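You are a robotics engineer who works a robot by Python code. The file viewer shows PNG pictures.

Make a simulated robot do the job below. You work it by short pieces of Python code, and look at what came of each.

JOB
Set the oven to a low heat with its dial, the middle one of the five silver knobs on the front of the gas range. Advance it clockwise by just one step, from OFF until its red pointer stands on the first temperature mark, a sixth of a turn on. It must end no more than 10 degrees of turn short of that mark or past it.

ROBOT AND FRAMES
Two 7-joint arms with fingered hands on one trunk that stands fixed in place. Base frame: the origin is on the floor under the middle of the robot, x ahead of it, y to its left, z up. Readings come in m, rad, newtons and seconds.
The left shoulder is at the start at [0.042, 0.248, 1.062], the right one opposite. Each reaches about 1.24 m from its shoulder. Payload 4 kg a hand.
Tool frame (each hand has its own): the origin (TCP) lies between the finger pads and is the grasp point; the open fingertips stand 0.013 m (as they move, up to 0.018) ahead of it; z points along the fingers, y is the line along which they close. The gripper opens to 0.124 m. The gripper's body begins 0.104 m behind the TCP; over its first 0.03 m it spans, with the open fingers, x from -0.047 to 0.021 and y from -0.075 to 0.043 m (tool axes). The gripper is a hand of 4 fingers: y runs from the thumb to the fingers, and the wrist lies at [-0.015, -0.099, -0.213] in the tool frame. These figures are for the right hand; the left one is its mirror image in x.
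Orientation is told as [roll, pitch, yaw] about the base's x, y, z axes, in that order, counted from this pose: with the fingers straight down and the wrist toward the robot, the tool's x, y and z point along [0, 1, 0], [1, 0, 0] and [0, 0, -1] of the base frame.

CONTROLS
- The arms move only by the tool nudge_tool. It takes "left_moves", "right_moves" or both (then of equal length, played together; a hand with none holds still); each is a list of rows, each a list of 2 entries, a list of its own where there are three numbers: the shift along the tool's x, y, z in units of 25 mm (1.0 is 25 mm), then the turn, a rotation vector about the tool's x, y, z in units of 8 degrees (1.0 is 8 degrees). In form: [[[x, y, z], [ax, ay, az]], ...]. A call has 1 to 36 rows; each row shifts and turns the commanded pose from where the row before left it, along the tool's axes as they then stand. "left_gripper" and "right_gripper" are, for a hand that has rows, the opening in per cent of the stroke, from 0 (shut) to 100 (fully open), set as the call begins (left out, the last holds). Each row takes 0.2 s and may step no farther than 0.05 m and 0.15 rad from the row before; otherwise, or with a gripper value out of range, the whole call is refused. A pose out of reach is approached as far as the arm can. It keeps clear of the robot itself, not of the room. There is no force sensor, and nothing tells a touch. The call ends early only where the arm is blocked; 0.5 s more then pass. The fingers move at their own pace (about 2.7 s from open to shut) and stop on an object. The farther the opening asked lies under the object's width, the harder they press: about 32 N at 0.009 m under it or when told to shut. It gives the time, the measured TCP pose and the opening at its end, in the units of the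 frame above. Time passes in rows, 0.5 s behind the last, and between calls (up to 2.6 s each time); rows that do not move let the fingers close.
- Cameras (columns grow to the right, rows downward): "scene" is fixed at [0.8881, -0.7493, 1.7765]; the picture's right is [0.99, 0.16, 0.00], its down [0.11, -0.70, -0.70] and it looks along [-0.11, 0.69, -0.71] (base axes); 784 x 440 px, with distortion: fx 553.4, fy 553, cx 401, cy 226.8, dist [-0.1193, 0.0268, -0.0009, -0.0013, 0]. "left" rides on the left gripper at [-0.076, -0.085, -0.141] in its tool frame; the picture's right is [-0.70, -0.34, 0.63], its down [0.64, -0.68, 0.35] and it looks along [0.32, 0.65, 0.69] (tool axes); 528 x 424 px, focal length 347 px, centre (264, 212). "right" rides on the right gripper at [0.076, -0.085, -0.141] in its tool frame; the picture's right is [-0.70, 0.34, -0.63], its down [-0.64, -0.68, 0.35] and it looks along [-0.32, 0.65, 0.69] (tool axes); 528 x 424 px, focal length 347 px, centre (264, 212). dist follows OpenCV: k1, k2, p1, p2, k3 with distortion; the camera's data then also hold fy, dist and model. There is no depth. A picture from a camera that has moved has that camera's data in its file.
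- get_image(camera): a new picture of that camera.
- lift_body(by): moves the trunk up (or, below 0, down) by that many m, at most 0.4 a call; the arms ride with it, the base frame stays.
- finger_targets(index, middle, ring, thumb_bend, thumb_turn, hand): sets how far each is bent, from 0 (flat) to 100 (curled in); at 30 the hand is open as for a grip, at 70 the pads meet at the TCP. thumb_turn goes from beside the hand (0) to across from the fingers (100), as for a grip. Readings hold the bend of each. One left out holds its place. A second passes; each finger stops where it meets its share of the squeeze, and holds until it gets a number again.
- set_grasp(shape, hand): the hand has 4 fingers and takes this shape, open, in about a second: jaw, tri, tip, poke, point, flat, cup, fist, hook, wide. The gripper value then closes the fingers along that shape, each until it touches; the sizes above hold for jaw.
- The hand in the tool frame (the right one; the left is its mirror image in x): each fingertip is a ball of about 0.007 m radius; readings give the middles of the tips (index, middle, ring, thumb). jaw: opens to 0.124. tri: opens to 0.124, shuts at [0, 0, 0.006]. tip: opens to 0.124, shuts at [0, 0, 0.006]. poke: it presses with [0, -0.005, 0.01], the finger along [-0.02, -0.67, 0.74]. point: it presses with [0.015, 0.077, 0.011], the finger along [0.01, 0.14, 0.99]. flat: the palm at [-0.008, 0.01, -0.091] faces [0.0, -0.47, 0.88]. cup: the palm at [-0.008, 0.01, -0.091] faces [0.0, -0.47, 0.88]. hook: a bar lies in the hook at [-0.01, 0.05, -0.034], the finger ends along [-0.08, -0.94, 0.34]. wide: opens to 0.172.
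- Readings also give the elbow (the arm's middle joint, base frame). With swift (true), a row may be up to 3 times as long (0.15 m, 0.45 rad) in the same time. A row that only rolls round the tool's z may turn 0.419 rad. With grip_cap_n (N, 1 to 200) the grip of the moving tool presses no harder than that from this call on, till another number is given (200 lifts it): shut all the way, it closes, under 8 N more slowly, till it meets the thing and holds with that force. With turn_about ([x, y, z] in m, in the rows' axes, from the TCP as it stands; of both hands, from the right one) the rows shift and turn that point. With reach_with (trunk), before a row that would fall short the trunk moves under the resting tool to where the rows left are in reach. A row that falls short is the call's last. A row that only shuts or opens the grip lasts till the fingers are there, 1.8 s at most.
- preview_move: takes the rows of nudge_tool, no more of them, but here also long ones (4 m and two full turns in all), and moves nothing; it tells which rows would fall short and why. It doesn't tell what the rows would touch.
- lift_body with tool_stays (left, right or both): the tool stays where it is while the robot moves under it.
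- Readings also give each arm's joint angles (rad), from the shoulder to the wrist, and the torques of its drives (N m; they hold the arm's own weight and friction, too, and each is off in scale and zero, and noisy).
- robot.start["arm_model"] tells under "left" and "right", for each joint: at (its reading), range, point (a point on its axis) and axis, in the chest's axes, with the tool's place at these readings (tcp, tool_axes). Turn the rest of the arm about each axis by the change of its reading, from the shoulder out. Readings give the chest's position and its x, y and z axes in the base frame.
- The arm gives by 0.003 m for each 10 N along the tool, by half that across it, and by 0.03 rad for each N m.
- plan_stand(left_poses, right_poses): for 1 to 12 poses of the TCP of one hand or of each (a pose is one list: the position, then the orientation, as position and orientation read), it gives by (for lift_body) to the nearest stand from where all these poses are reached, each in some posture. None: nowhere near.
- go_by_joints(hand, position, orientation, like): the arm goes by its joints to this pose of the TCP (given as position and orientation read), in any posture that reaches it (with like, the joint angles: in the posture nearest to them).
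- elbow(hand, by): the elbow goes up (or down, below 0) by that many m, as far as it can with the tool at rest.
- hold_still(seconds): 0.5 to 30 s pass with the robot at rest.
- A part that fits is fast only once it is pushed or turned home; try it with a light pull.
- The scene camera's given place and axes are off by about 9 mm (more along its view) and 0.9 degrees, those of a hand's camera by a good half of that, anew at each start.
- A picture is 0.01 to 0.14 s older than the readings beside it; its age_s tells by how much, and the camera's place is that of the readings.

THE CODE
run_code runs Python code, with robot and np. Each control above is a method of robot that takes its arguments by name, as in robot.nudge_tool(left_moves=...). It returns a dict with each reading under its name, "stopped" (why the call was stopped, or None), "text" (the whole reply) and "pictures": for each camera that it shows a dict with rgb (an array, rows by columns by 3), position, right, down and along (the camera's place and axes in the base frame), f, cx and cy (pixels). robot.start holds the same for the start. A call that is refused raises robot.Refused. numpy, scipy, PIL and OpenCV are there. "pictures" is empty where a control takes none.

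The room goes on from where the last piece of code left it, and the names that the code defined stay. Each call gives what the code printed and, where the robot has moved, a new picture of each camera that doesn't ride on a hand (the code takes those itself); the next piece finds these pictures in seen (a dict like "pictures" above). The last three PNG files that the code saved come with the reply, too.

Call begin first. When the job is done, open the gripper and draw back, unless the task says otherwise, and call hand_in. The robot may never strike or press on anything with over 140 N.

Request:
begin()

```text
The code runs in /workdir/runs/start0.
time: 0.0
left_position: [0.8153, 0.32, 0.9878]
left_orientation: [0.002, 0.003, 0.001]
left_width: 0.1236
left_shape: jaw
left_bend: [30.0, 30.0, 30.0, 30.0, 98.0]
left_fingertips: [[-0.0087, 0.069, 0.0049], [0.0085, 0.0685, 0.0044], [0.026, 0.0698, 0.0001], [0.0, -0.0692, 0.0015]]
left_joint angles: [1.196, 0.627, -0.452, 1.775, 0.744, -1.831, 0.503]
left_joint torques: [54.39, 11.25, 8.87, 9.51, -0.45, 1.17, 0.17]
left_elbow: [0.431, 0.5387, 0.8728]
right_position: [0.7639, -0.2837, 1.067]
right_orientation: [-0.001, 0.002, 0.0]
right_width: 0.1236
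right_shape: jaw
right_bend: [30.0, 30.0, 30.0, 30.0, 98.0]
right_fingertips: [[0.0075, 0.0691, 0.0052], [-0.0096, 0.0694, 0.0048], [-0.0262, 0.0703, 0.0007], [-0.0003, -0.0683, 0.001]]
right_joint angles: [1.559, 0.841, -0.883, 1.861, -2.056, 1.724, -2.346]
right_joint torques: [52.57, 2.99, 19.35, -0.15, -0.79, -0.17, 0.58]
right_elbow: [0.4085, -0.619, 1.0257]
trunk travel left (down, up): [-0.225, 0.253]
chest position: [0.0081, 0.0006, 1.0657]
chest axes: [[0.9873, 0.0, -0.1589], [0.0, 1.0, 0.0003], [0.1589, -0.0003, 0.9873]]
at 0 s; pictures: scene
```

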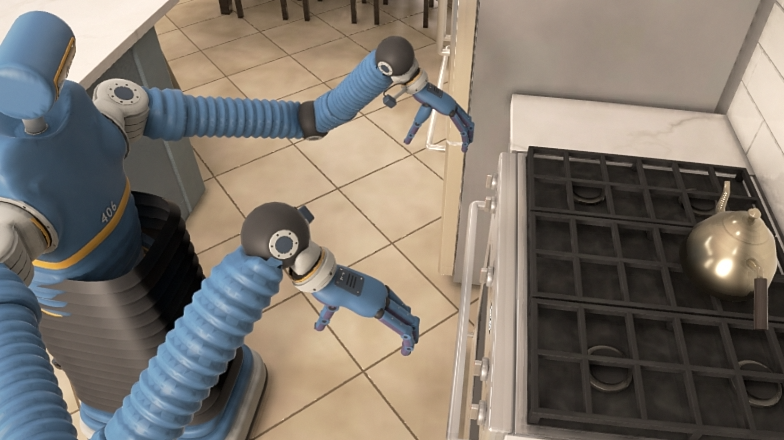

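```python
from PIL import Image
import cv2, json
print(robot.start.keys())
print(robot.start['arm_model'])
for c in ['left','right']:
    r=robot.get_image(camera=c)
    p=r['pictures'][c]
    print({k:v for k,v in p.items() if k!='rgb'})
    Image.fromarray(p['rgb']).resize((1056,848),Image.LANCZOS).save(c+'.png')
s=robot.start['pictures']['scene']
print({k:v for k,v in s.items() if k!='rgb'})
Image.fromarray(s['rgb'][130:440,420:600]).resize((720,1240),Image.LANCZOS).save('s.png')
```

```text
dict_keys(['stopped', 'text', 'time', 'left_position', 'left_orientation', 'left_width', 'left_shape', 'left_bend', 'left_fingertips', 'left_joint angles', 'left_joint torques', 'left_elbow', 'right_position', 'right_orientation', 'right_width', 'right_shape', 'right_bend', 'right_fingertips', 'right_joint angles', 'right_joint torques', 'right_elbow', 'trunk travel left (down, up)', 'chest position', 'chest axes', 'pictures', 'arm_model'])
{'left': {'at': [1.19503, 0.6264, -0.45134, 1.77552, 0.74299, -1.83015, 0.50213], 'range': [[-1.15192, 2.96706], [-0.40143, 2.56563], [-2.56563, 2.56563], [0.03491, 2.51327], [-2.86234, 2.86234], [-2.00713, 2.00713], [-3.00197, 3.00197]], 'point': [[0.0334, 0.163, 0.0012], [0.0334, 0.2483, 0.0012], [0.1512, 0.3398, -0.0445], [0.4468, 0.5402, -0.1238], [0.5392, 0.4872, -0.0073], [0.6692, 0.3354, 0.2507], [0.709, 0.3354, 0.2128]], 'axis': [[0.0, -1.0, 0.0003], [0.3615, 0.0002, 0.9324], [-0.7554, -0.5862, 0.293], [0.3342, -0.7292, -0.5972], [-0.3983, 0.465, -0.7907], [-0.3317, -0.8767, -0.3484], [-0.7244, 0.0001, 0.6894]], 'slides': [False, False, False, False, False, False, False], 'tcp': [0.8018, 0.3204, 0.0566], 'tool_axes': [[-0.0001, 1.0, -0.0002], [0.9865, 0.0001, 0.1637], [0.1637, -0.0002, -0.9865]]}, 'right': {'at': [1.5591, 0.8416, -0.88279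, 1.86, -2.05582, 1.72473, -2.34572], 'range': [[-1.15192, 2.96706], [-0.40143, 2.56563], [-2.56563, 2.56563], [0.03491, 2.51327], [-2.86234, 2.86234], [-2.00713, 2.00713], [-3.00197, 3.00197]], 'point': [[0.0334, -0.1625, 0.0013], [0.0334, -0.2478, 0.0013], [0.1373, -0.3641, 0.0008], [0.401, -0.6167, 0.0225], [0.4866, -0.529, 0.1221], [0.6059, -0.2985, 0.32], [0.6458, -0.2986, 0.2821]], 'axis': [[0.0, -1.0, 0.0003], [-0.0058, -0.0003, -1.0], [0.6662, -0.7457, -0.0037], [-0.4691, -0.4229, 0.7754], [0.3657, 0.7062, 0.6063], [-0.4925, 0.6996, -0.5178], [0.7244, -0.0002, -0.6894]], 'slides': [False, False, False, False, False, False, False], 'tcp': [0.7385, -0.2836, 0.1259], 'tool_axes': [[0.0, 1.0, -0.0003], [0.9865, 0.0, 0.1637], [0.1637, -0.0003, -0.9865]]}}
{'position': array([0.7309, 0.2446, 1.1285]), 'right': array([-0.3375, -0.6954, -0.6345]), 'down': array([-0.6824,  0.645 , -0.3439]), 'along': array([ 0.6484,  0.3169, -0.6922]), 'f': 347.4, 'cx': 264.0, 'cy': 212.0, 'age_s': 0.07}
{'position': array([ 0.6792, -0.2089,  1.2082]), 'right': array([ 0.3386, -0.6965,  0.6326]), 'down': array([-0.6807, -0.6455, -0.3464]), 'along': array([ 0.6496, -0.3133, -0.6927]), 'f': 347.4, 'cx': 264.0, 'cy': 212.0, 'age_s': 0.068}
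{'position': array([ 0.8881, -0.7493,  1.7765]), 'right': array([0.9879, 0.1551, 0.    ]), 'down': array([ 0.1103, -0.7025, -0.7031]), 'along': array([-0.1091,  0.6946, -0.7111]), 'f': 553.4, 'cx': 401.0, 'cy': 226.8, 'fy': 553.0, 'dist': array([-0.1193,  0.0268, -0.0009, -0.0013,  0.    ]), 'model': 'radial', 'age_s': 0.09}
at 0 s; pictures: left.png, right.png, s.png
```

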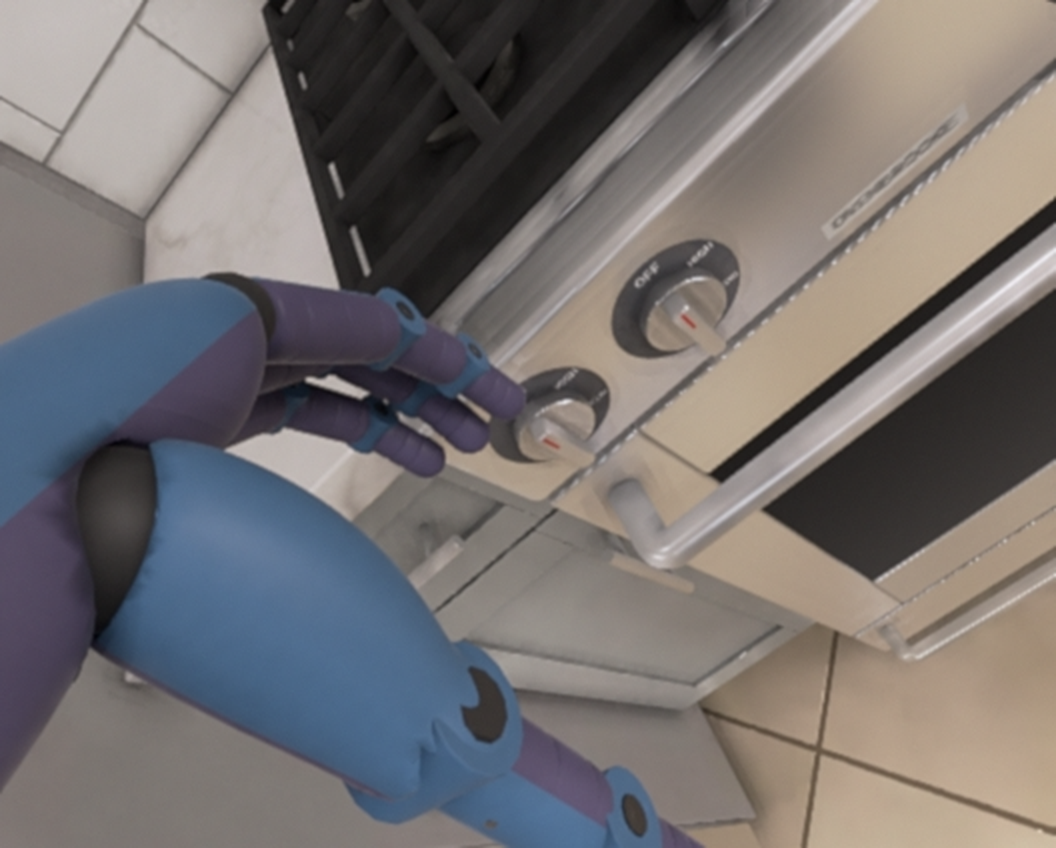

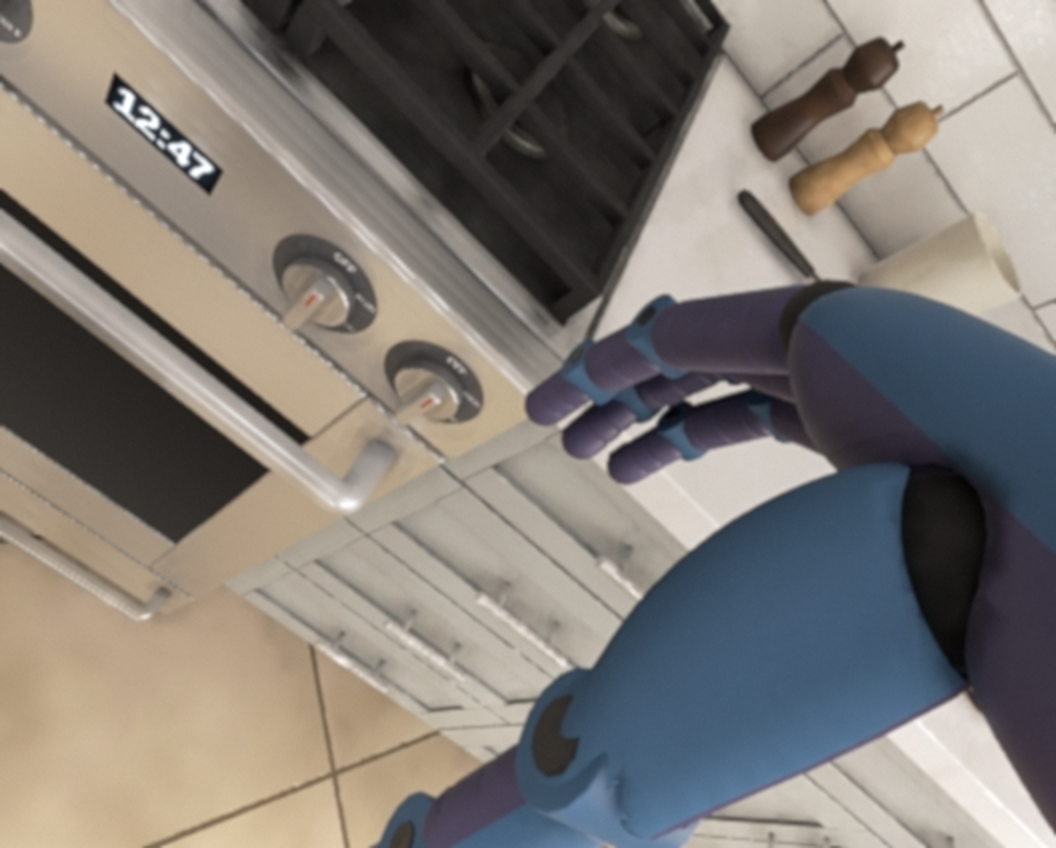

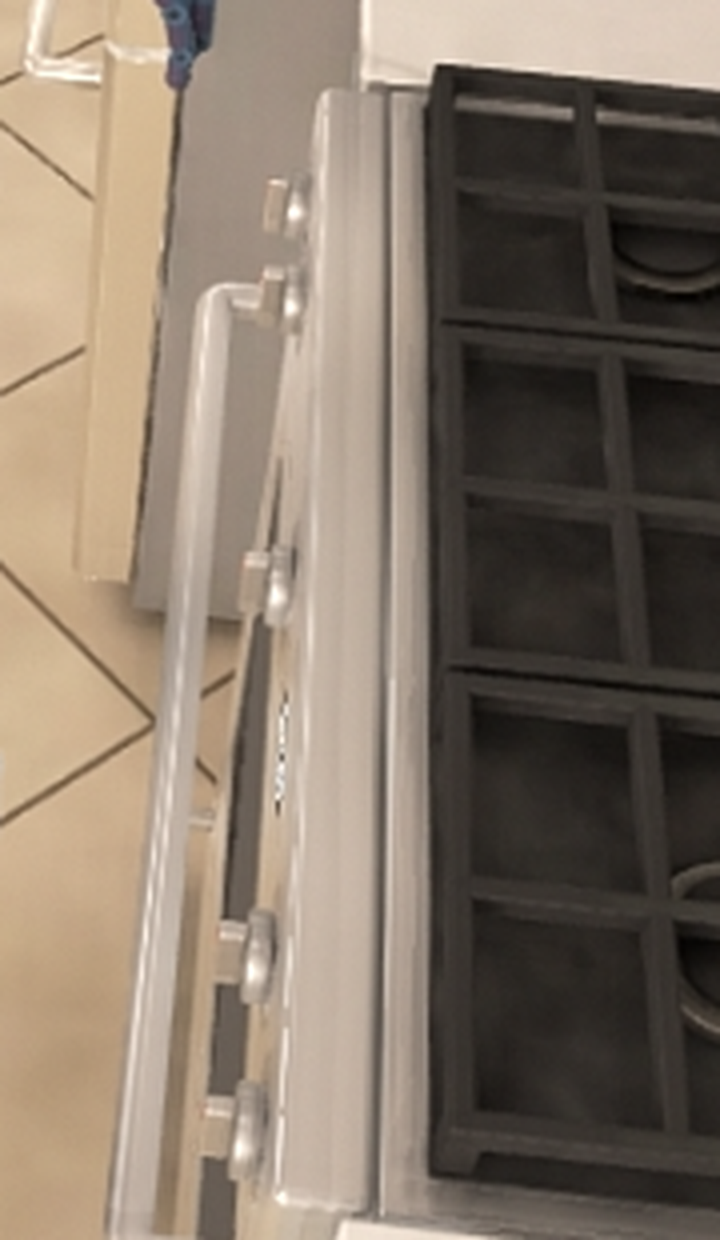

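```python
from scipy.spatial.transform import Rotation as Rot
R0=np.array([[0,1,0],[1,0,0],[0,0,-1.]]).T
def Rof(o): return Rot.from_euler('xyz',o).as_matrix()@R0
def oof(R): return Rot.from_matrix(R@R0.T).as_euler('xyz')
def ray(p,u,v):
    if 'dist' in p:
        K=np.array([[p['f'],0,p['cx']],[0,p.get('fy',p['f']),p['cy']],[0,0,1]])
        x,y=cv2.undistortPoints(np.array([[[u,v]]],float),K,np.array(p['dist']))[0,0]
    else: x,y=(u-p['cx'])/p['f'],(v-p['cy'])/p['f']
    d=x*np.array(p['right'])+y*np.array(p['down'])+np.array(p['along'])
    return np.array(p['position']),d/np.linalg.norm(d)
def proj(p,X):
    X=np.atleast_2d(X)-p['position']
    c=np.stack([X@p['right'],X@p['down'],X@p['along']],1)
    if 'dist' in p:
        K=np.array([[p['f'],0,p['cx']],[0,p.get('fy',p['f']),p['cy']],[0,0,1]])
        return cv2.projectPoints(c,np.zeros(3),np.zeros(3),K,np.array(p['dist']))[0][:,0]
    return c[:,:2]/c[:,2:]*p['f']+[p['cx'],p['cy']]
def tri(rs):
    A=np.zeros((3,3));b=np.zeros(3)
    for o,d in rs:
        M=np.eye(3)-np.outer(d,d);A+=M;b+=M@o
    X=np.linalg.solve(A,b)
    return X,[float(np.linalg.norm(np.cross(X-o,d))) for o,d in rs]
def onplane(r,ax,val):
    o,d=r;return o+d*(val-o[ax])/d[ax]
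L0=robot.get_image(camera='left')['pictures']['left']
Rr0=robot.get_image(camera='right')['pictures']['right']
S0=robot.start['pictures']['scene']
np.set_printoptions(precision=4,suppress=True)
def sr(u,v): return ray(S0,420+u/4-.375,130+v/4-.375)
print(tri([ray(L0,275,220),sr(274,187)]))
print(tri([ray(L0,344,160),sr(270,274)]))
print(tri([ray(Rr0,155,150),sr(228,930)]))
print(tri([ray(Rr0,214,201),sr(215,1108)]))
print('handle',tri([ray(L0,328,277),sr(210,296)]))
for x in [0.96,0.98,1.0]: print(onplane(sr(255,560),0,x))
```

```text
(array([0.9427, 0.3486, 0.8763]), [0.005491508989692841, 0.0054915089896928875])
(array([0.9429, 0.2622, 0.8764]), [0.0031078721485473136, 0.0031078721485474307])
(array([ 0.9431, -0.2004,  0.8797]), [0.0006310381043144445, 0.0006310381043145601])
(array([ 0.9437, -0.2905,  0.8801]), [0.00027760483771937676, 0.0002776048377194312])
handle (array([0.9148, 0.3686, 0.7613]), [0.009099134429002953, 0.00909913442900307])
[0.96   0.2621 0.6085]
[0.98   0.5435 0.2836]
[ 1.      0.8248 -0.0413]
at 0 s; pictures: none, as the robot has not moved
```

```python
state=robot.start
def rd():
    global state
    state=robot.get_image(camera='scene'); return state
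def pose(h,s=None):
    s=s or state
    return np.array(s[h+'_position']),Rof(s[h+'_orientation'])
def rows_to(p0,Ra,p1,Rb,step=0.025,astep=0.1,nmin=1):
    rv=Rot.from_matrix(Ra.T@Rb).as_rotvec()
    n=max(nmin,int(np.ceil(np.linalg.norm(p1-p0)/step)),int(np.ceil(np.linalg.norm(rv)/astep)))
    rows=[];R=Ra.copy();dR=Rot.from_rotvec(rv/n).as_matrix()
    for i in range(n):
        rows.append([(R.T@(p1-p0)/n/0.025).tolist(),(np.degrees(rv/n)/8).tolist()]);R=R@dR
    return rows
def show(r,h):
    print('t',r['time'],'stopped',r['stopped']);
    for k in ['position','orientation','width','bend','fingertips','joint angles','joint torques','elbow']: print(' ',k,r[h+'_'+k])
def move(h,p1,R1=None,step=0.025,astep=0.1,nmin=1,quiet=False,**kw):
    global state
    p0,Ra=pose(h)
    if R1 is None:R1=Ra
    rows=rows_to(p0,Ra,np.array(p1,float),R1,step,astep,nmin)
    r=robot.nudge_tool(**{h+'_moves':rows},**kw);state=r
    if not quiet: show(r,h)
    return r
def prev(h,p1,R1=None):
    p0,Ra=pose(h)
    if R1 is None:R1=Ra
    print(robot.preview_move(**{h+'_moves':rows_to(p0,Ra,np.array(p1,float),R1)})['text'])
def snap(c,name=None,sc=2):
    p=robot.get_image(camera=c)['pictures'][c]
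    h,w=p['rgb'].shape[:2]
    Image.fromarray(p['rgb']).resize((w*sc,h*sc),Image.LANCZOS).save((name or c)+'.png');return p
def crop(p,X,name,half=40,sc=10):
    u,v=np.round(proj(p,X)[0]).astype(int)
    Image.fromarray(p['rgb']).crop((u-half,v-half,u+half,v+half)).resize((2*half*sc,2*half*sc),Image.BICUBIC).save(name+'.png')
    print(name,'origin',u-half,v-half,'scale',sc);return (u-half,v-half,sc)
K=np.array([0.945,0.03,0.865])
prev('left',[0.78,0.11,0.92],Rof([0,-0.3,0]))
move('left',[0.78,0.11,0.92],Rof([0,-0.3,0]))
L1=snap('left');crop(L1,K,'lc')
```

```text
every row is in reach
left fingertips at the last pose, as now bent (base frame): [[0.846, 0.102, 0.937], [0.846, 0.119, 0.937], [0.845, 0.136, 0.942], [0.713, 0.11, 0.9]]
t 3.1 stopped None
  position [0.7793, 0.1109, 0.9228]
  orientation [-0.001, -0.303, 0.002]
  width 0.1236
  bend [30.0, 30.0, 30.0, 30.0, 98.0]
  fingertips [[-0.0087, 0.069, 0.0049], [0.0085, 0.0685, 0.0044], [0.026, 0.0698, 0.0001], [0.0, -0.0692, 0.0015]]
  joint angles [1.077, 0.452, -0.667, 2.04, 0.332, -1.716, 0.778]
  joint torques [50.78, 5.97, 9.32, 7.82, -0.95, 1.26, -0.17]
  elbow [0.4399, 0.4572, 0.7976]
lc origin 316 92 scale 10
at 3 s; pictures: scene, left.png, lc.png
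```

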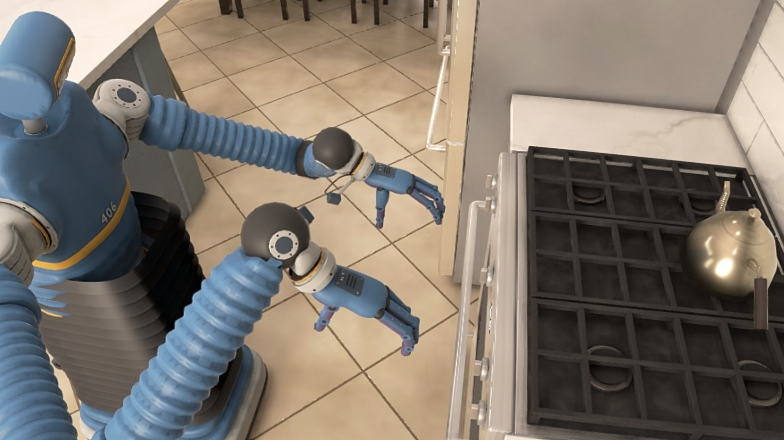

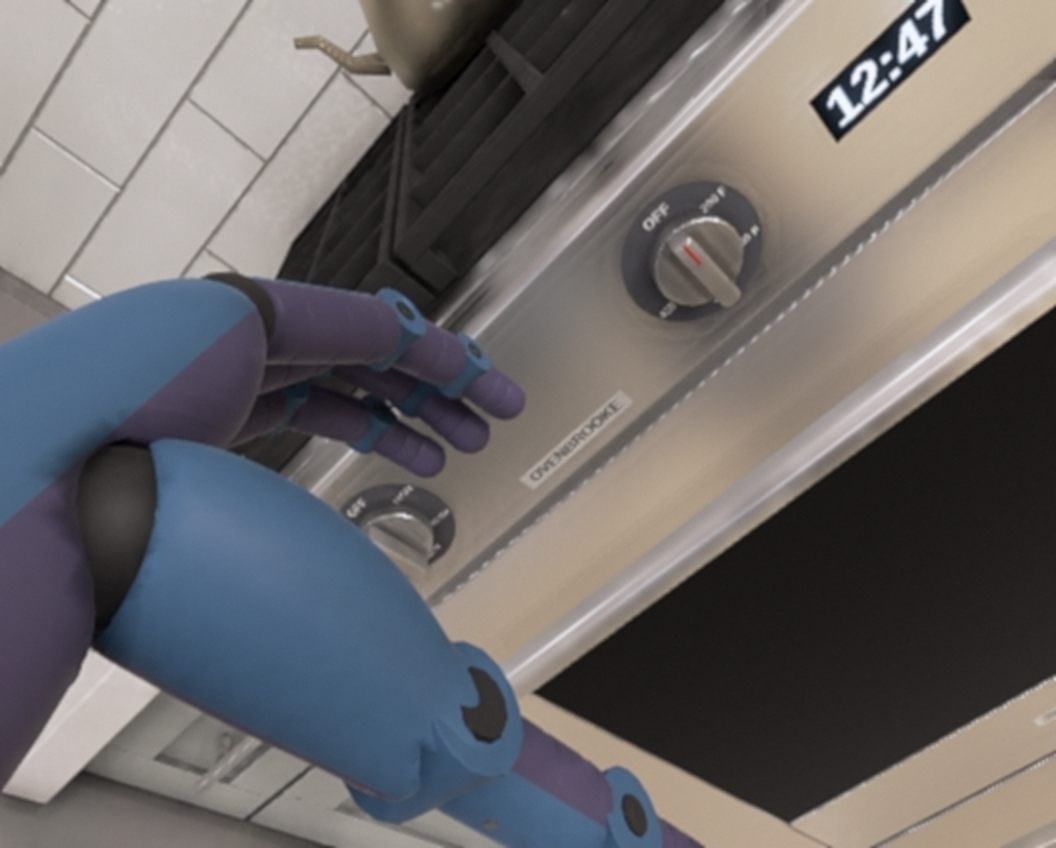

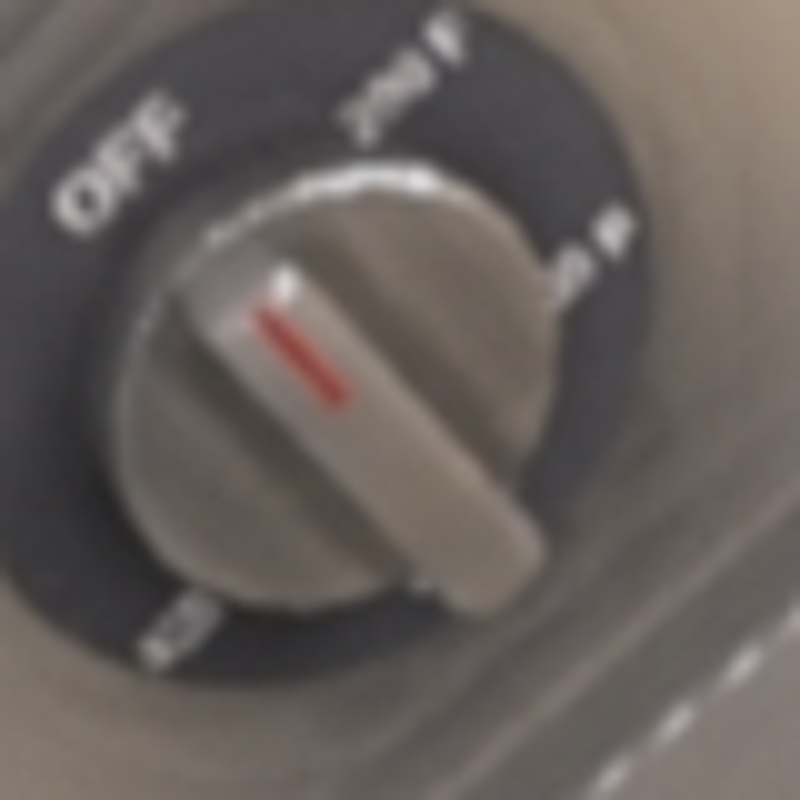

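```python
move('left',[0.82,0.135,0.885],Rof([0,-0.85,0]))
L2=snap('left');crop(L2,K,'lc',half=60,sc=8)
print(L2['position'])
```

```text
t 4.8 stopped None
  position [0.8187, 0.1361, 0.8844]
  orientation [0.004, -0.846, -0.006]
  width 0.1236
  bend [30.0, 30.0, 30.0, 30.0, 98.0]
  fingertips [[-0.0087, 0.069, 0.0049], [0.0085, 0.0685, 0.0044], [0.026, 0.0698, 0.0001], [0.0, -0.0692, 0.0015]]
  joint angles [0.843, 0.56, -0.719, 2.093, -0.216, -1.169, 0.944]
  joint torques [44.94, 10.12, 9.3, 13.04, -1.04, 1.05, 0.36]
  elbow [0.3507, 0.5022, 0.7291]
lc origin 370 101 scale 8
[0.6563 0.0601 0.9138]
at 5 s; pictures: scene, left.png, lc.png
```

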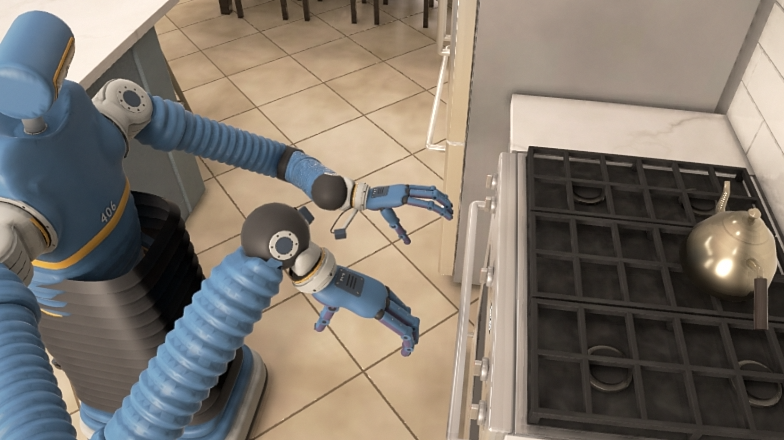

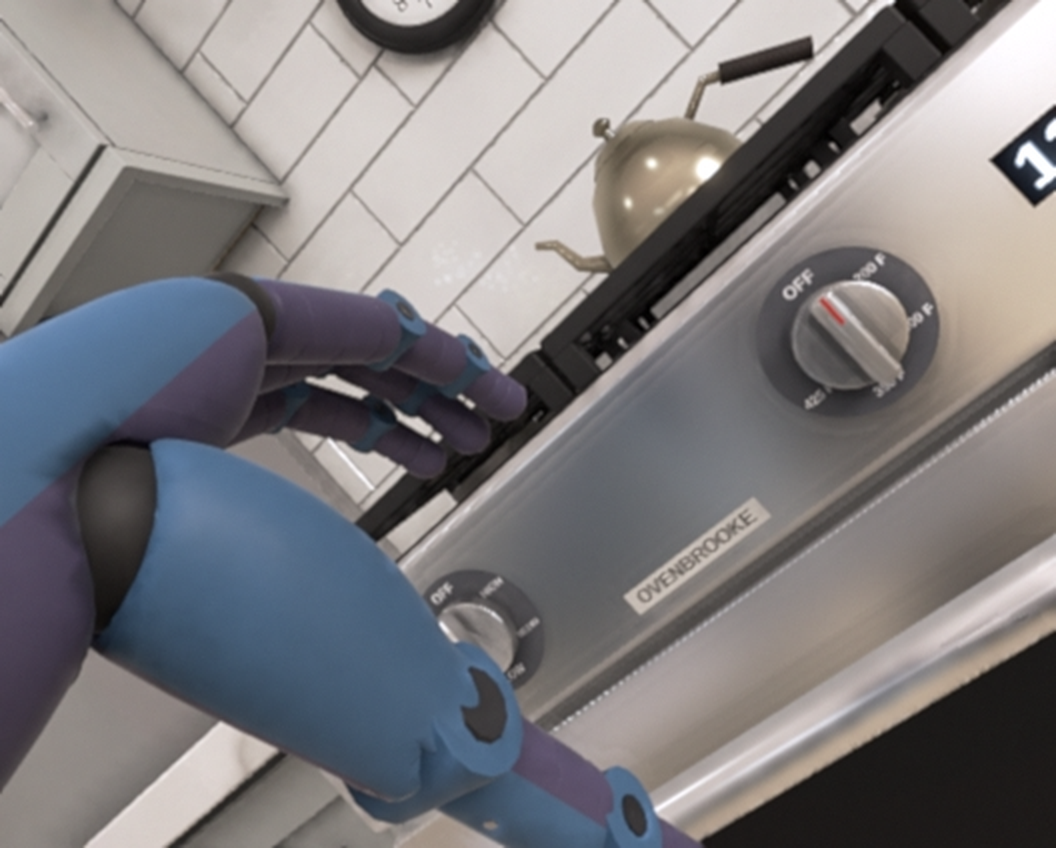

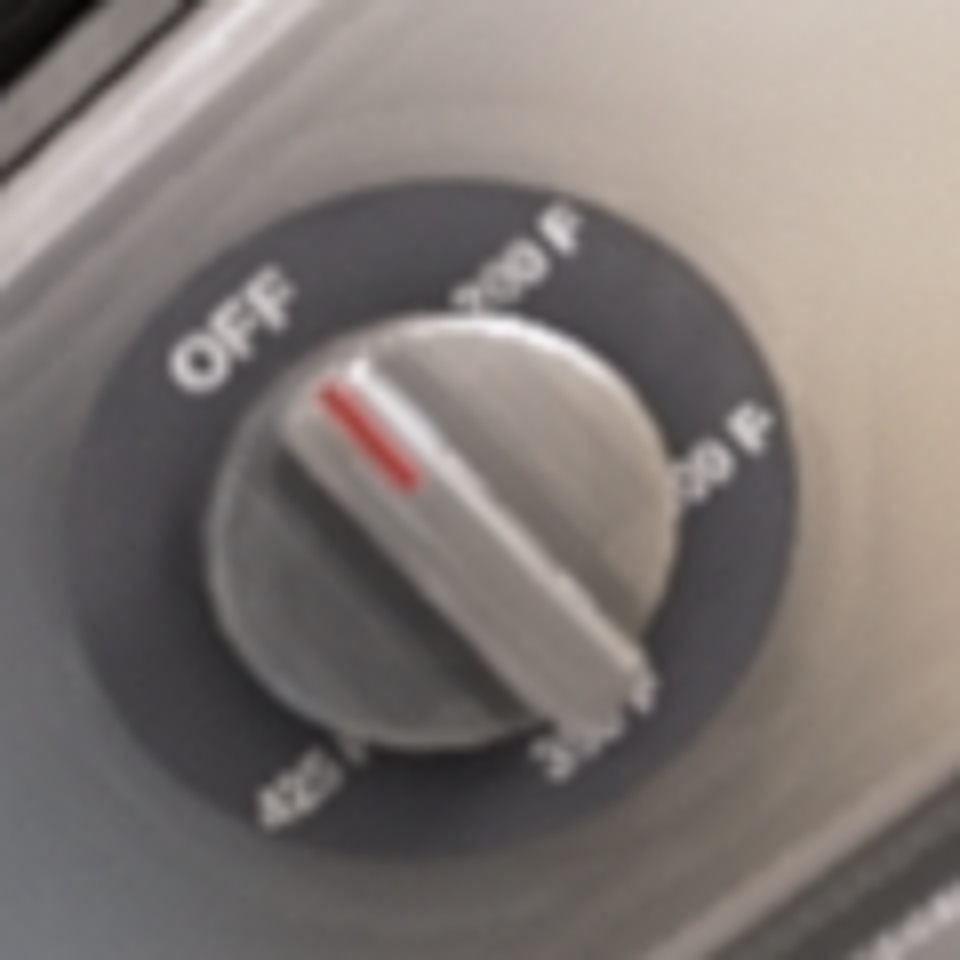

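```python
Rt=Rof([0,-0.3,-0.95]);pt=np.array([0.83,0.24,0.94])
print(pt+Rt@[-0.076,-0.085,-0.141], pt+Rt@[0.015,-0.099,-0.213], pt+Rt@[0.047,0.089,0.012])
prev('left',pt,Rt)
move('left',pt,Rt)
L3=snap('left');crop(L3,K,'lc',half=50,sc=10)
print(L3['position'])
```

```text
[0.6967 0.2957 1.0496] [0.7506 0.3769 1.1142] [0.9198 0.1953 0.9548]
every row is in reach
left fingertips at the last pose, as now bent (base frame): [[0.863, 0.179, 0.955], [0.877, 0.189, 0.955], [0.89, 0.199, 0.96], [0.792, 0.292, 0.918]]
t 8.1 stopped None
  position [0.8295, 0.2392, 0.9383]
  orientation [0.001, -0.31, -0.948]
  width 0.1236
  bend [30.0, 30.0, 30.0, 30.0, 98.0]
  fingertips [[-0.0087, 0.069, 0.0049], [0.0085, 0.0685, 0.0044], [0.026, 0.0698, 0.0001], [0.0, -0.0692, 0.0015]]
  joint angles [1.302, 0.876, -0.859, 1.703, 1.581, -1.044, -0.284]
  joint torques [53.7, 12.12, 12.99, 5.61, 0.06, 1.55, 0.12]
  elbow [0.3753, 0.6281, 0.9383]
lc origin 257 102 scale 10
[0.6949 0.2959 1.0475]
at 8 s; pictures: scene, left.png, lc.png
```

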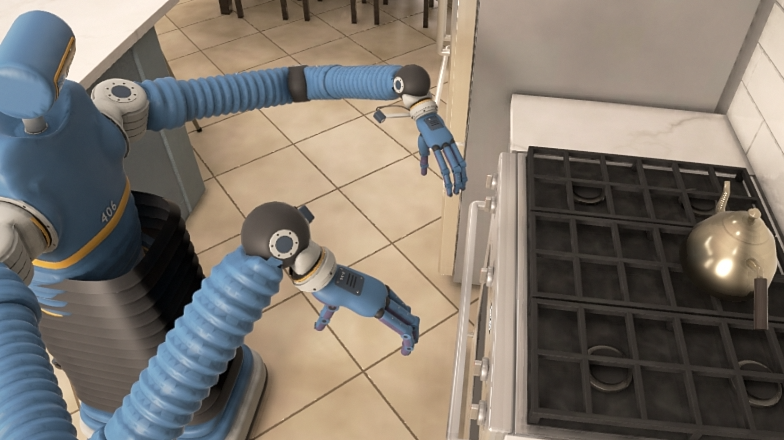

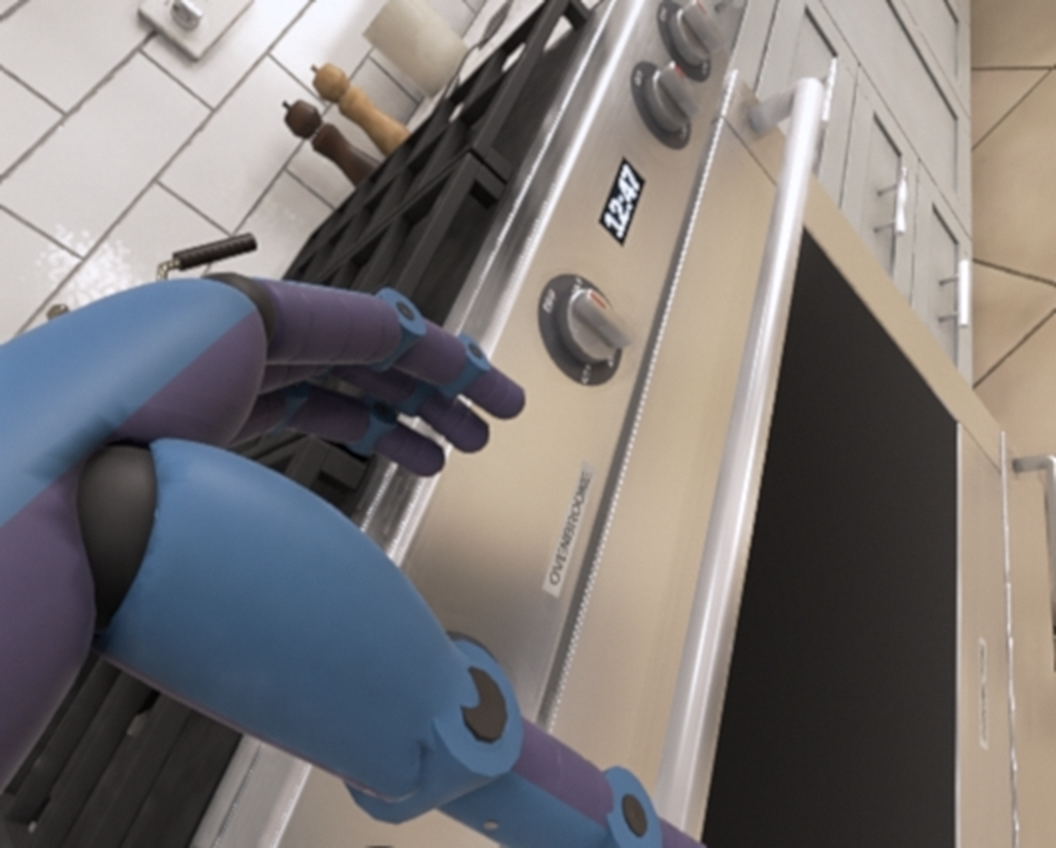

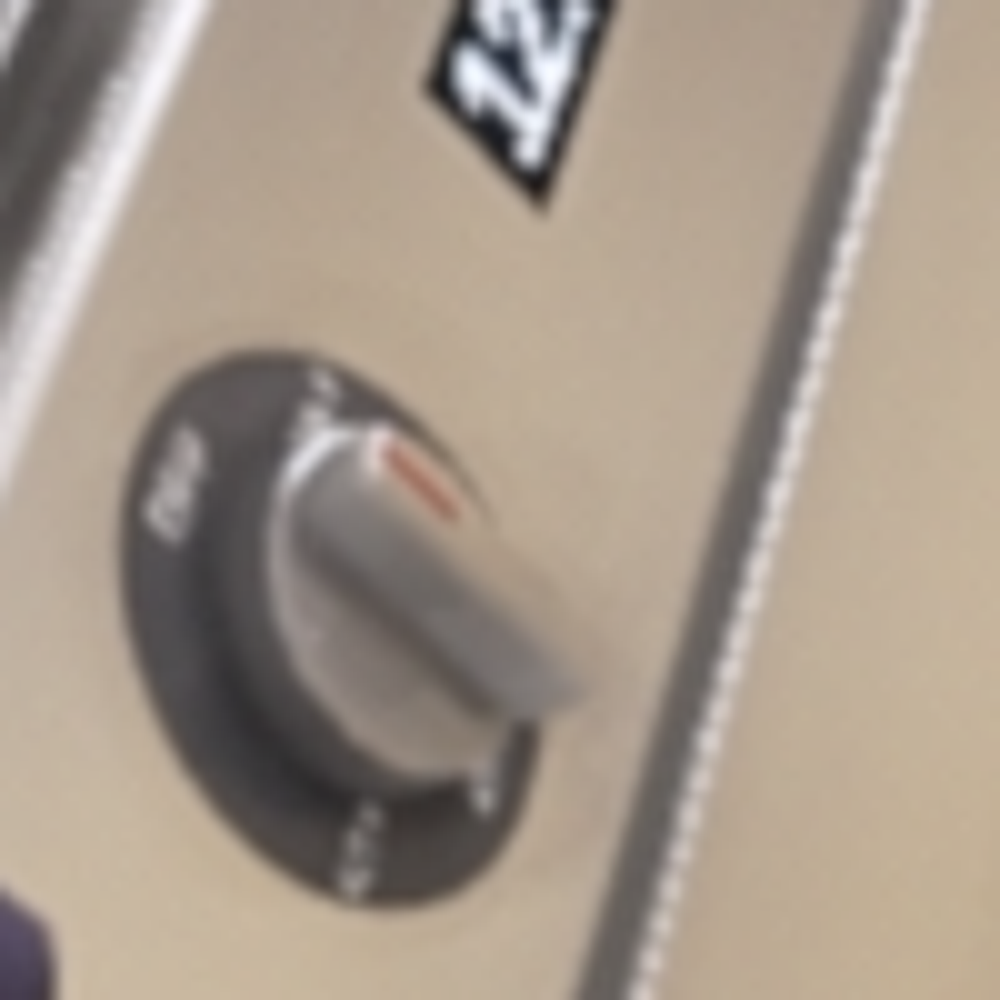

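```python
def cr(p,o,u,v): return ray(p,o[0]+(u+.5)/o[2]-.5,o[1]+(v+.5)/o[2]-.5)
o1=(316,92,10);o2=(370,101,8);o3=(257,102,10)
def t3(a,b,c): return tri([cr(L1,o1,*a),cr(L2,o2,*b),cr(L3,o3,*c)])
print('red top',t3((256,312),(325,388),(385,450)))
print('red bot',t3((346,405),(414,487),(456,520)))
print('OFF',t3((120,166),(232,330),(178,486)))
print('200F F',t3((446,42),(563,230),(322,385)))
print('425 4',t3((155,655),(272,808),(352,885)))
print('clock UL',tri([ray(L1,810/2-.25,103/2-.25),ray(L2,990/2-.25,160/2-.25),cr(L3,o3,420,92)]))
print('clock LL',tri([ray(L1,837/2-.25,141/2-.25),ray(L2,1034/2-.25,207/2-.25),cr(L3,o3,543,212)]))
print('label UL',tri([ray(L1,519/2-.25,479/2-.25),ray(L2,624/2-.25,597/2-.25),ray(L3,541/2-.25,589/2-.25)]))
print('label UR',tri([ray(L1,622/2-.25,391/2-.25),ray(L2,756/2-.25,498/2-.25),ray(L3,583/2-.25,462/2-.25)]))
def rect(p,x,c=(0.03,0.865),half=0.05,n=800):
    a=np.linspace(half,-half,n)
    Y,Z=np.meshgrid(c[0]+a,c[1]+a)
    uv=proj(p,np.stack([np.full(Y.size,x),Y.ravel(),Z.ravel()],1)).astype(np.float32).reshape(n,n,2)
    return cv2.remap(p['rgb'],uv[...,0],uv[...,1],cv2.INTER_CUBIC)
```

```text
red top (array([0.9478, 0.034 , 0.8814]), [0.0001738810555286675, 0.0002155442237389435, 0.00011126836488548431])
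red bot (array([0.9481, 0.034 , 0.8684]), [0.0003867984955451177, 0.000357917627189897, 0.00032685644281364793])
OFF (array([0.9743, 0.0342, 0.8893]), [0.0002655628111511424, 0.00034887696343104986, 0.0002999758852834211])
200F F (array([0.9748, 0.0051, 0.8749]), [0.0003657288766507051, 0.00024142354203787934, 0.0005833527082418475])
425 4 (array([0.9737, 0.064 , 0.8476]), [0.00028710965497298944, 0.0003358838025922333, 0.00045813079669632193])
clock UL (array([ 0.9742, -0.0462,  0.8767]), [0.0006845914123624956, 0.0004502027819779454, 0.0006093547178856293])
clock LL (array([ 0.9742, -0.0463,  0.8525]), [0.00046533029350846847, 0.0008583170474078775, 0.0005210199860084823])
label UL (array([0.9756, 0.1885, 0.83  ]), [9.740961350756944e-05, 0.000843943031655498, 0.000899930825741056])
label UR (array([0.9764, 0.1087, 0.8281]), [0.0005702819140206972, 2.9368279415947513e-05, 0.0005753851348517762])
at 8 s; pictures: none, as the robot has not moved
```

```python
def grid(im,c=(0.034,0.861),half=0.05):
    im=im.copy();n=im.shape[0]
    for k in np.arange(-0.04,0.041,0.01):
        q=int(round((half-k)/(2*half)*(n-1)))
        col=(0,255,0) if abs(k)<1e-6 else (0,200,255)
        for j in range(0,n,8): im[q,j:j+2]=col; im[j:j+2,q]=col
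    return im
c=(0.034,0.861)
rowsI=[]
for x in [0.9745,0.962,0.948]:
    rowsI.append(np.hstack([grid(rect(p,x,c,n=500)) for p in (L1,L2,L3)]))
Image.fromarray(np.vstack(rowsI)).save('rect.png')
```

```text
at 8 s; pictures: rect.png
```

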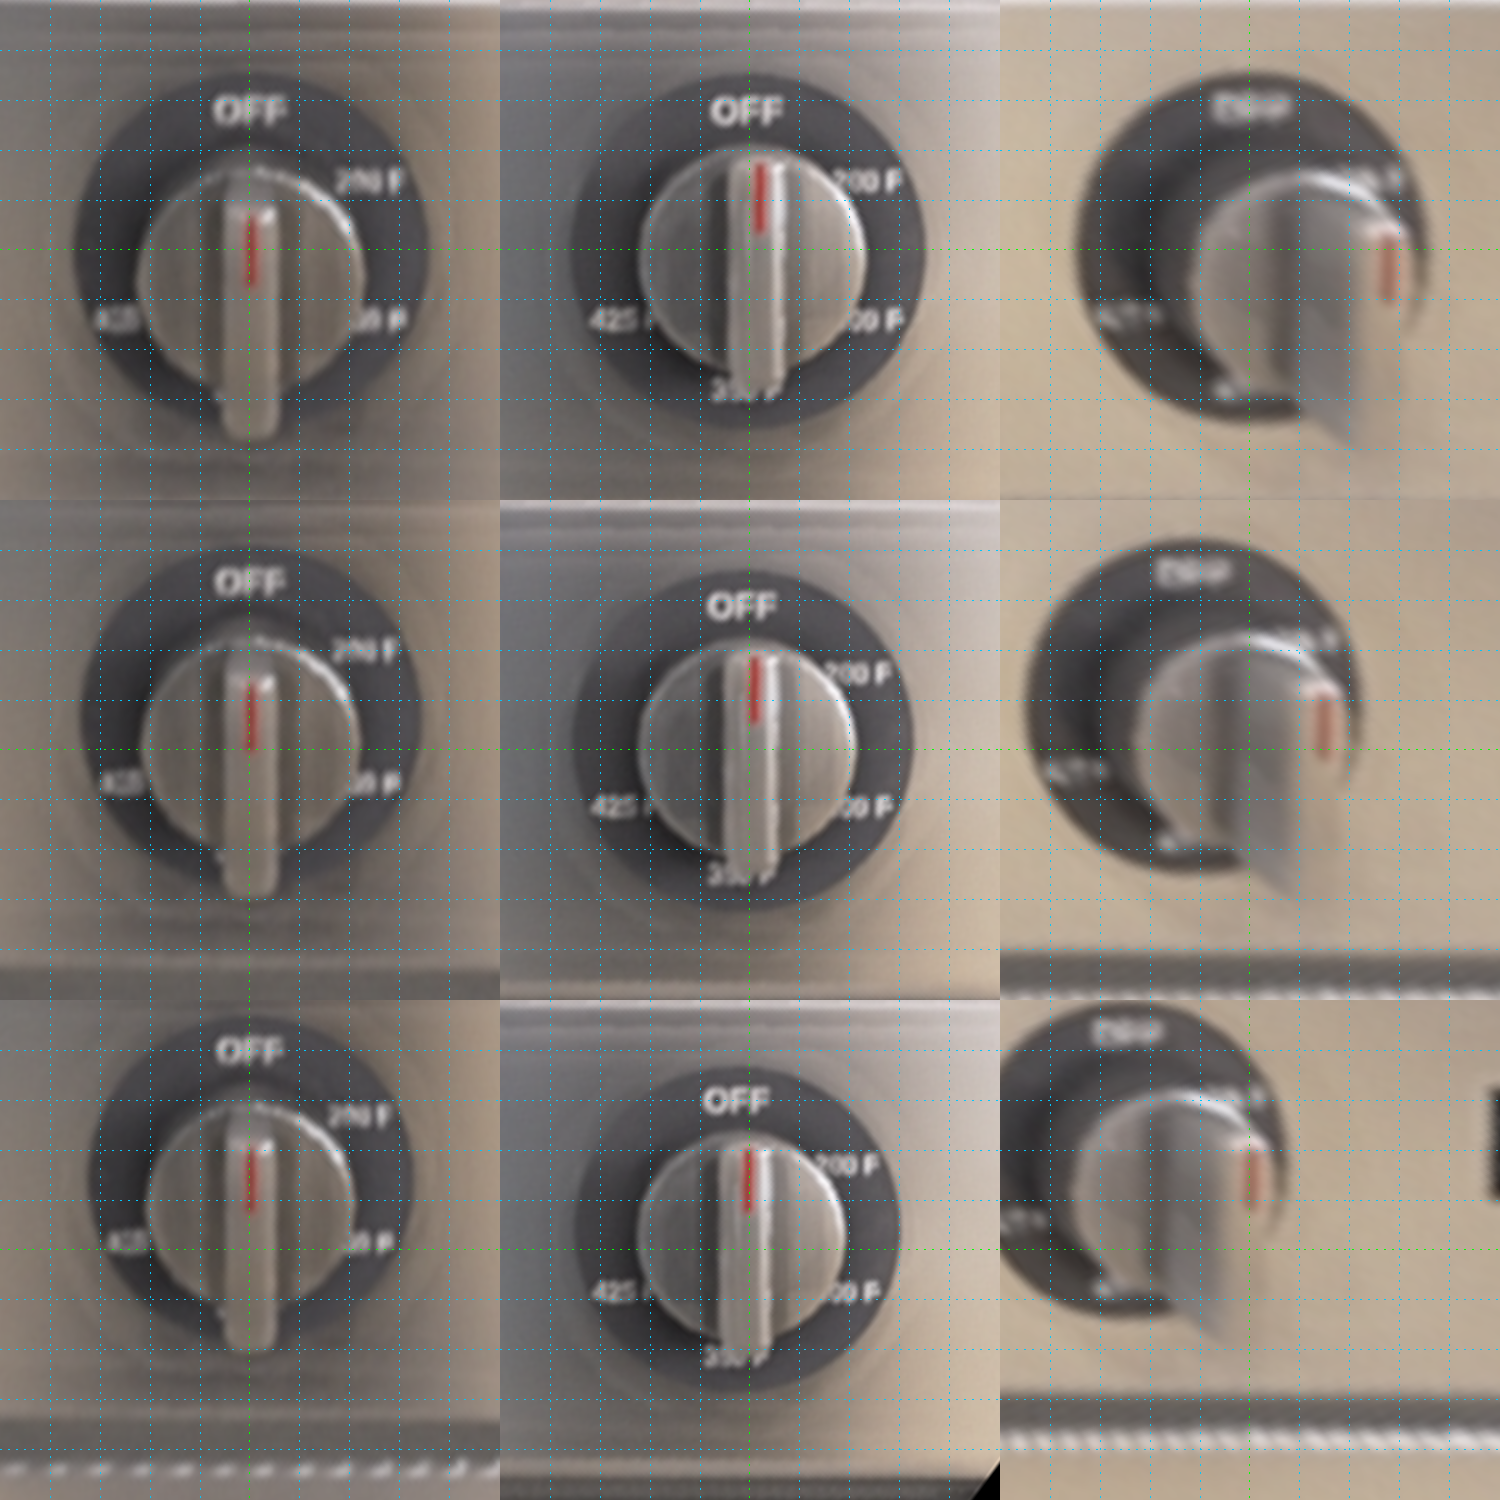

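```python
K=np.array([0.948,0.034,0.861])
Rt=Rof([0,0.1,-1.2]);pt=np.array([0.87,0.20,1.03])
print(pt+Rt@[-0.076,-0.085,-0.141], pt+Rt@[0.015,-0.099,-0.213], pt+Rt@[0.047,0.089,0.012])
prev('left',pt,Rt)
move('left',pt,Rt)
L4=snap('left');print(proj(L4,K))
RG=np.array([[0,0,1],[0,-1,0],[1,0,0.]]).T
def Rk(deg): return RG@Rot.from_rotvec([0,0,np.radians(deg)]).as_matrix()
print(oof(RG))
p0,Ra=pose('right')
pre=np.array([0.86,0.034,0.861])
rows=rows_to(p0,Ra,pre,RG,step=0.04,astep=0.14)+rows_to(pre,RG,K,RG,step=0.045)+rows_to(K,RG,K,Rk(70),astep=0.14)
print(len(rows));print(robot.preview_move(right_moves=rows)['text'])
```

```text
[0.7736 0.2382 1.1788] [0.856  0.2774 1.2518] [0.9455 0.1356 1.0092]
every row is in reach
left fingertips at the last pose, as now bent (base frame): [[0.888, 0.132, 1.018], [0.904, 0.138, 1.018], [0.92, 0.143, 1.023], [0.846, 0.263, 1.037]]
t 9.6 stopped None
  position [0.8692, 0.1987, 1.03]
  orientation [-0.004, 0.106, -1.204]
  width 0.1236
  bend [30.0, 30.0, 30.0, 30.0, 98.0]
  fingertips [[-0.0087, 0.069, 0.0049], [0.0085, 0.0685, 0.0044], [0.026, 0.0698, 0.0001], [0.0, -0.0692, 0.0015]]
  joint angles [1.648, 0.593, -1.014, 1.33, 1.634, -1.571, -0.469]
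  joint torques [63.64, -0.73, 12.0, 7.29, 0.68, 1.15, 0.15]
  elbow [0.4882, 0.5121, 1.0448]
[[284.089  183.2016]]
[ 1.5708  0.     -1.5708]
26
every row is in reach
right fingertips at the last pose, as now bent (base frame): [[0.953, 0.005, 0.802], [0.953, 0.021, 0.796], [0.948, 0.036, 0.79], [0.949, 0.059, 0.929]]
at 10 s; pictures: scene, left.png
```

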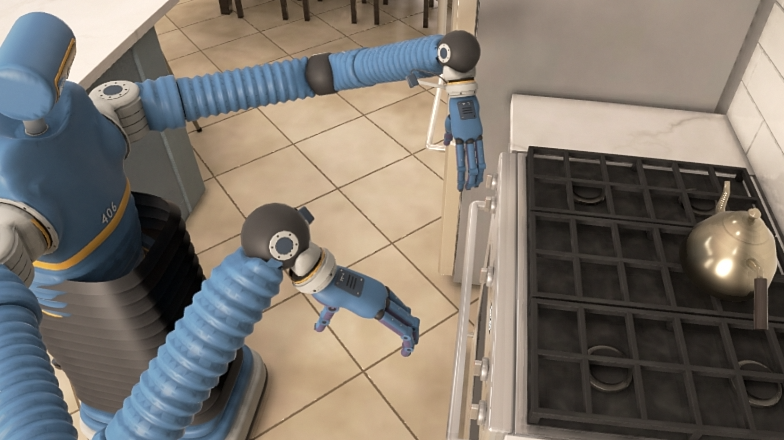

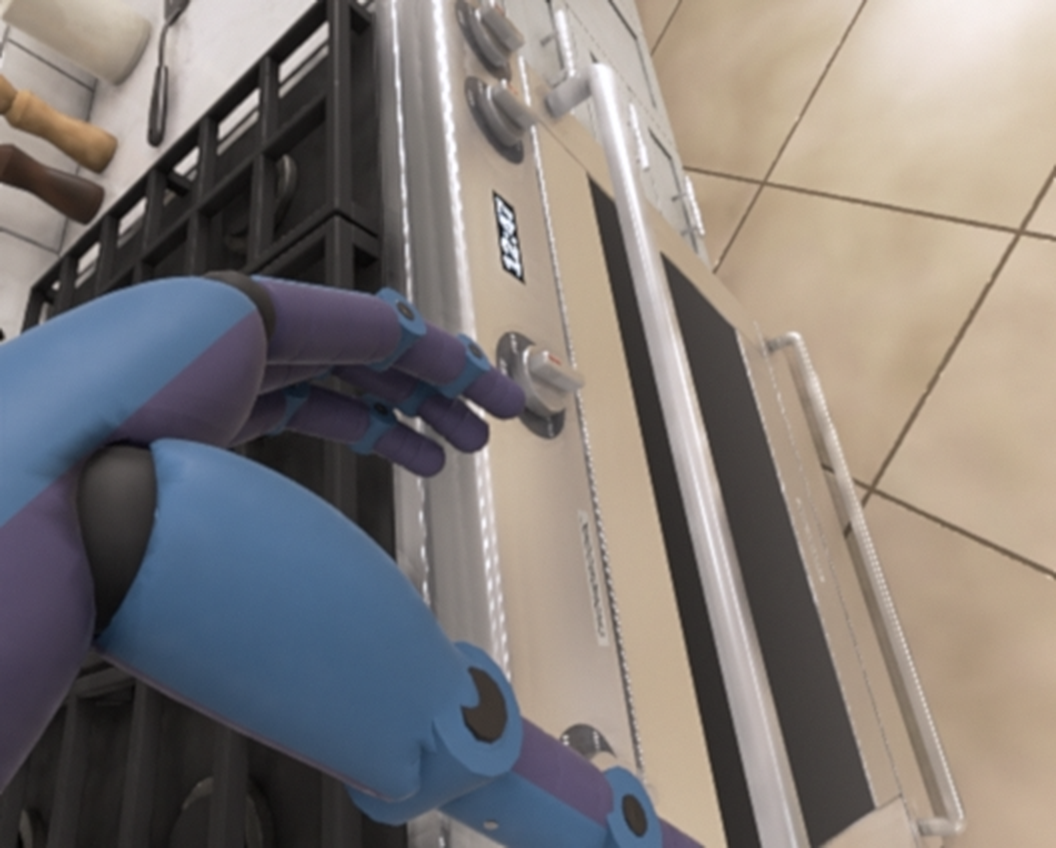

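```python
move('left',[0.92,0.19,1.04],Rt,quiet=True)
r=robot.set_grasp(shape='tri',hand='right');state=r;show(r,'right')
move('right',[0.78,-0.12,0.90],RG,step=0.03)
R1=snap('right','r1')
move('right',[0.83,0.034,0.861],RG)
R2=snap('right','r2');L5=snap('left')
```

```text
t 11.7 stopped None
  position [0.7632, -0.2851, 1.0654]
  orientation [0.001, 0.002, 0.0]
  width 0.1236
  bend [30.0, 30.0, 94.0, 30.0, 98.0]
  fingertips [[0.0086, 0.0688, 0.0053], [-0.0096, 0.0694, 0.0048], [-0.0237, -0.0114, -0.064], [-0.0003, -0.0683, 0.001]]
  joint angles [1.562, 0.841, -0.881, 1.861, -2.054, 1.726, -2.346]
  joint torques [53.79, 2.42, 18.03, -1.54, -0.73, -0.12, 0.4]
  elbow [0.4102, -0.6177, 1.0201]
t 17.8 stopped None
  position [0.779, -0.1183, 0.9027]
  orientation [1.569, -0.004, -1.567]
  width 0.1234
  bend [30.0, 30.0, 95.0, 30.0, 98.0]
  fingertips [[0.0086, 0.0688, 0.0053], [-0.0096, 0.0694, 0.0048], [-0.0244, -0.0108, -0.0663], [-0.0003, -0.0683, 0.001]]
  joint angles [2.107, 0.283, -2.374, 2.033, -2.597, 2.021, 0.873]
  joint torques [57.0, -1.43, 15.19, -4.39, -0.94, 1.34, 0.24]
  elbow [0.5206, -0.3671, 1.2225]
t 19.7 stopped None
  position [0.8322, 0.0363, 0.8635]
  orientation [1.571, 0.002, -1.574]
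  width 0.1234
  bend [30.0, 30.0, 95.0, 30.0, 98.0]
  fingertips [[0.0086, 0.0688, 0.0053], [-0.0096, 0.0694, 0.0048], [-0.0244, -0.0108, -0.0663], [-0.0003, -0.0683, 0.001]]
  joint angles [1.99, -0.005, -2.32, 1.693, -2.478, 1.974, 0.846]
  joint torques [61.4, 1.89, 12.9, -5.26, -1.33, 1.17, 0.49]
  elbow [0.5484, -0.2197, 1.1766]
at 20 s; pictures: scene, r1.png, r2.png, left.png
```

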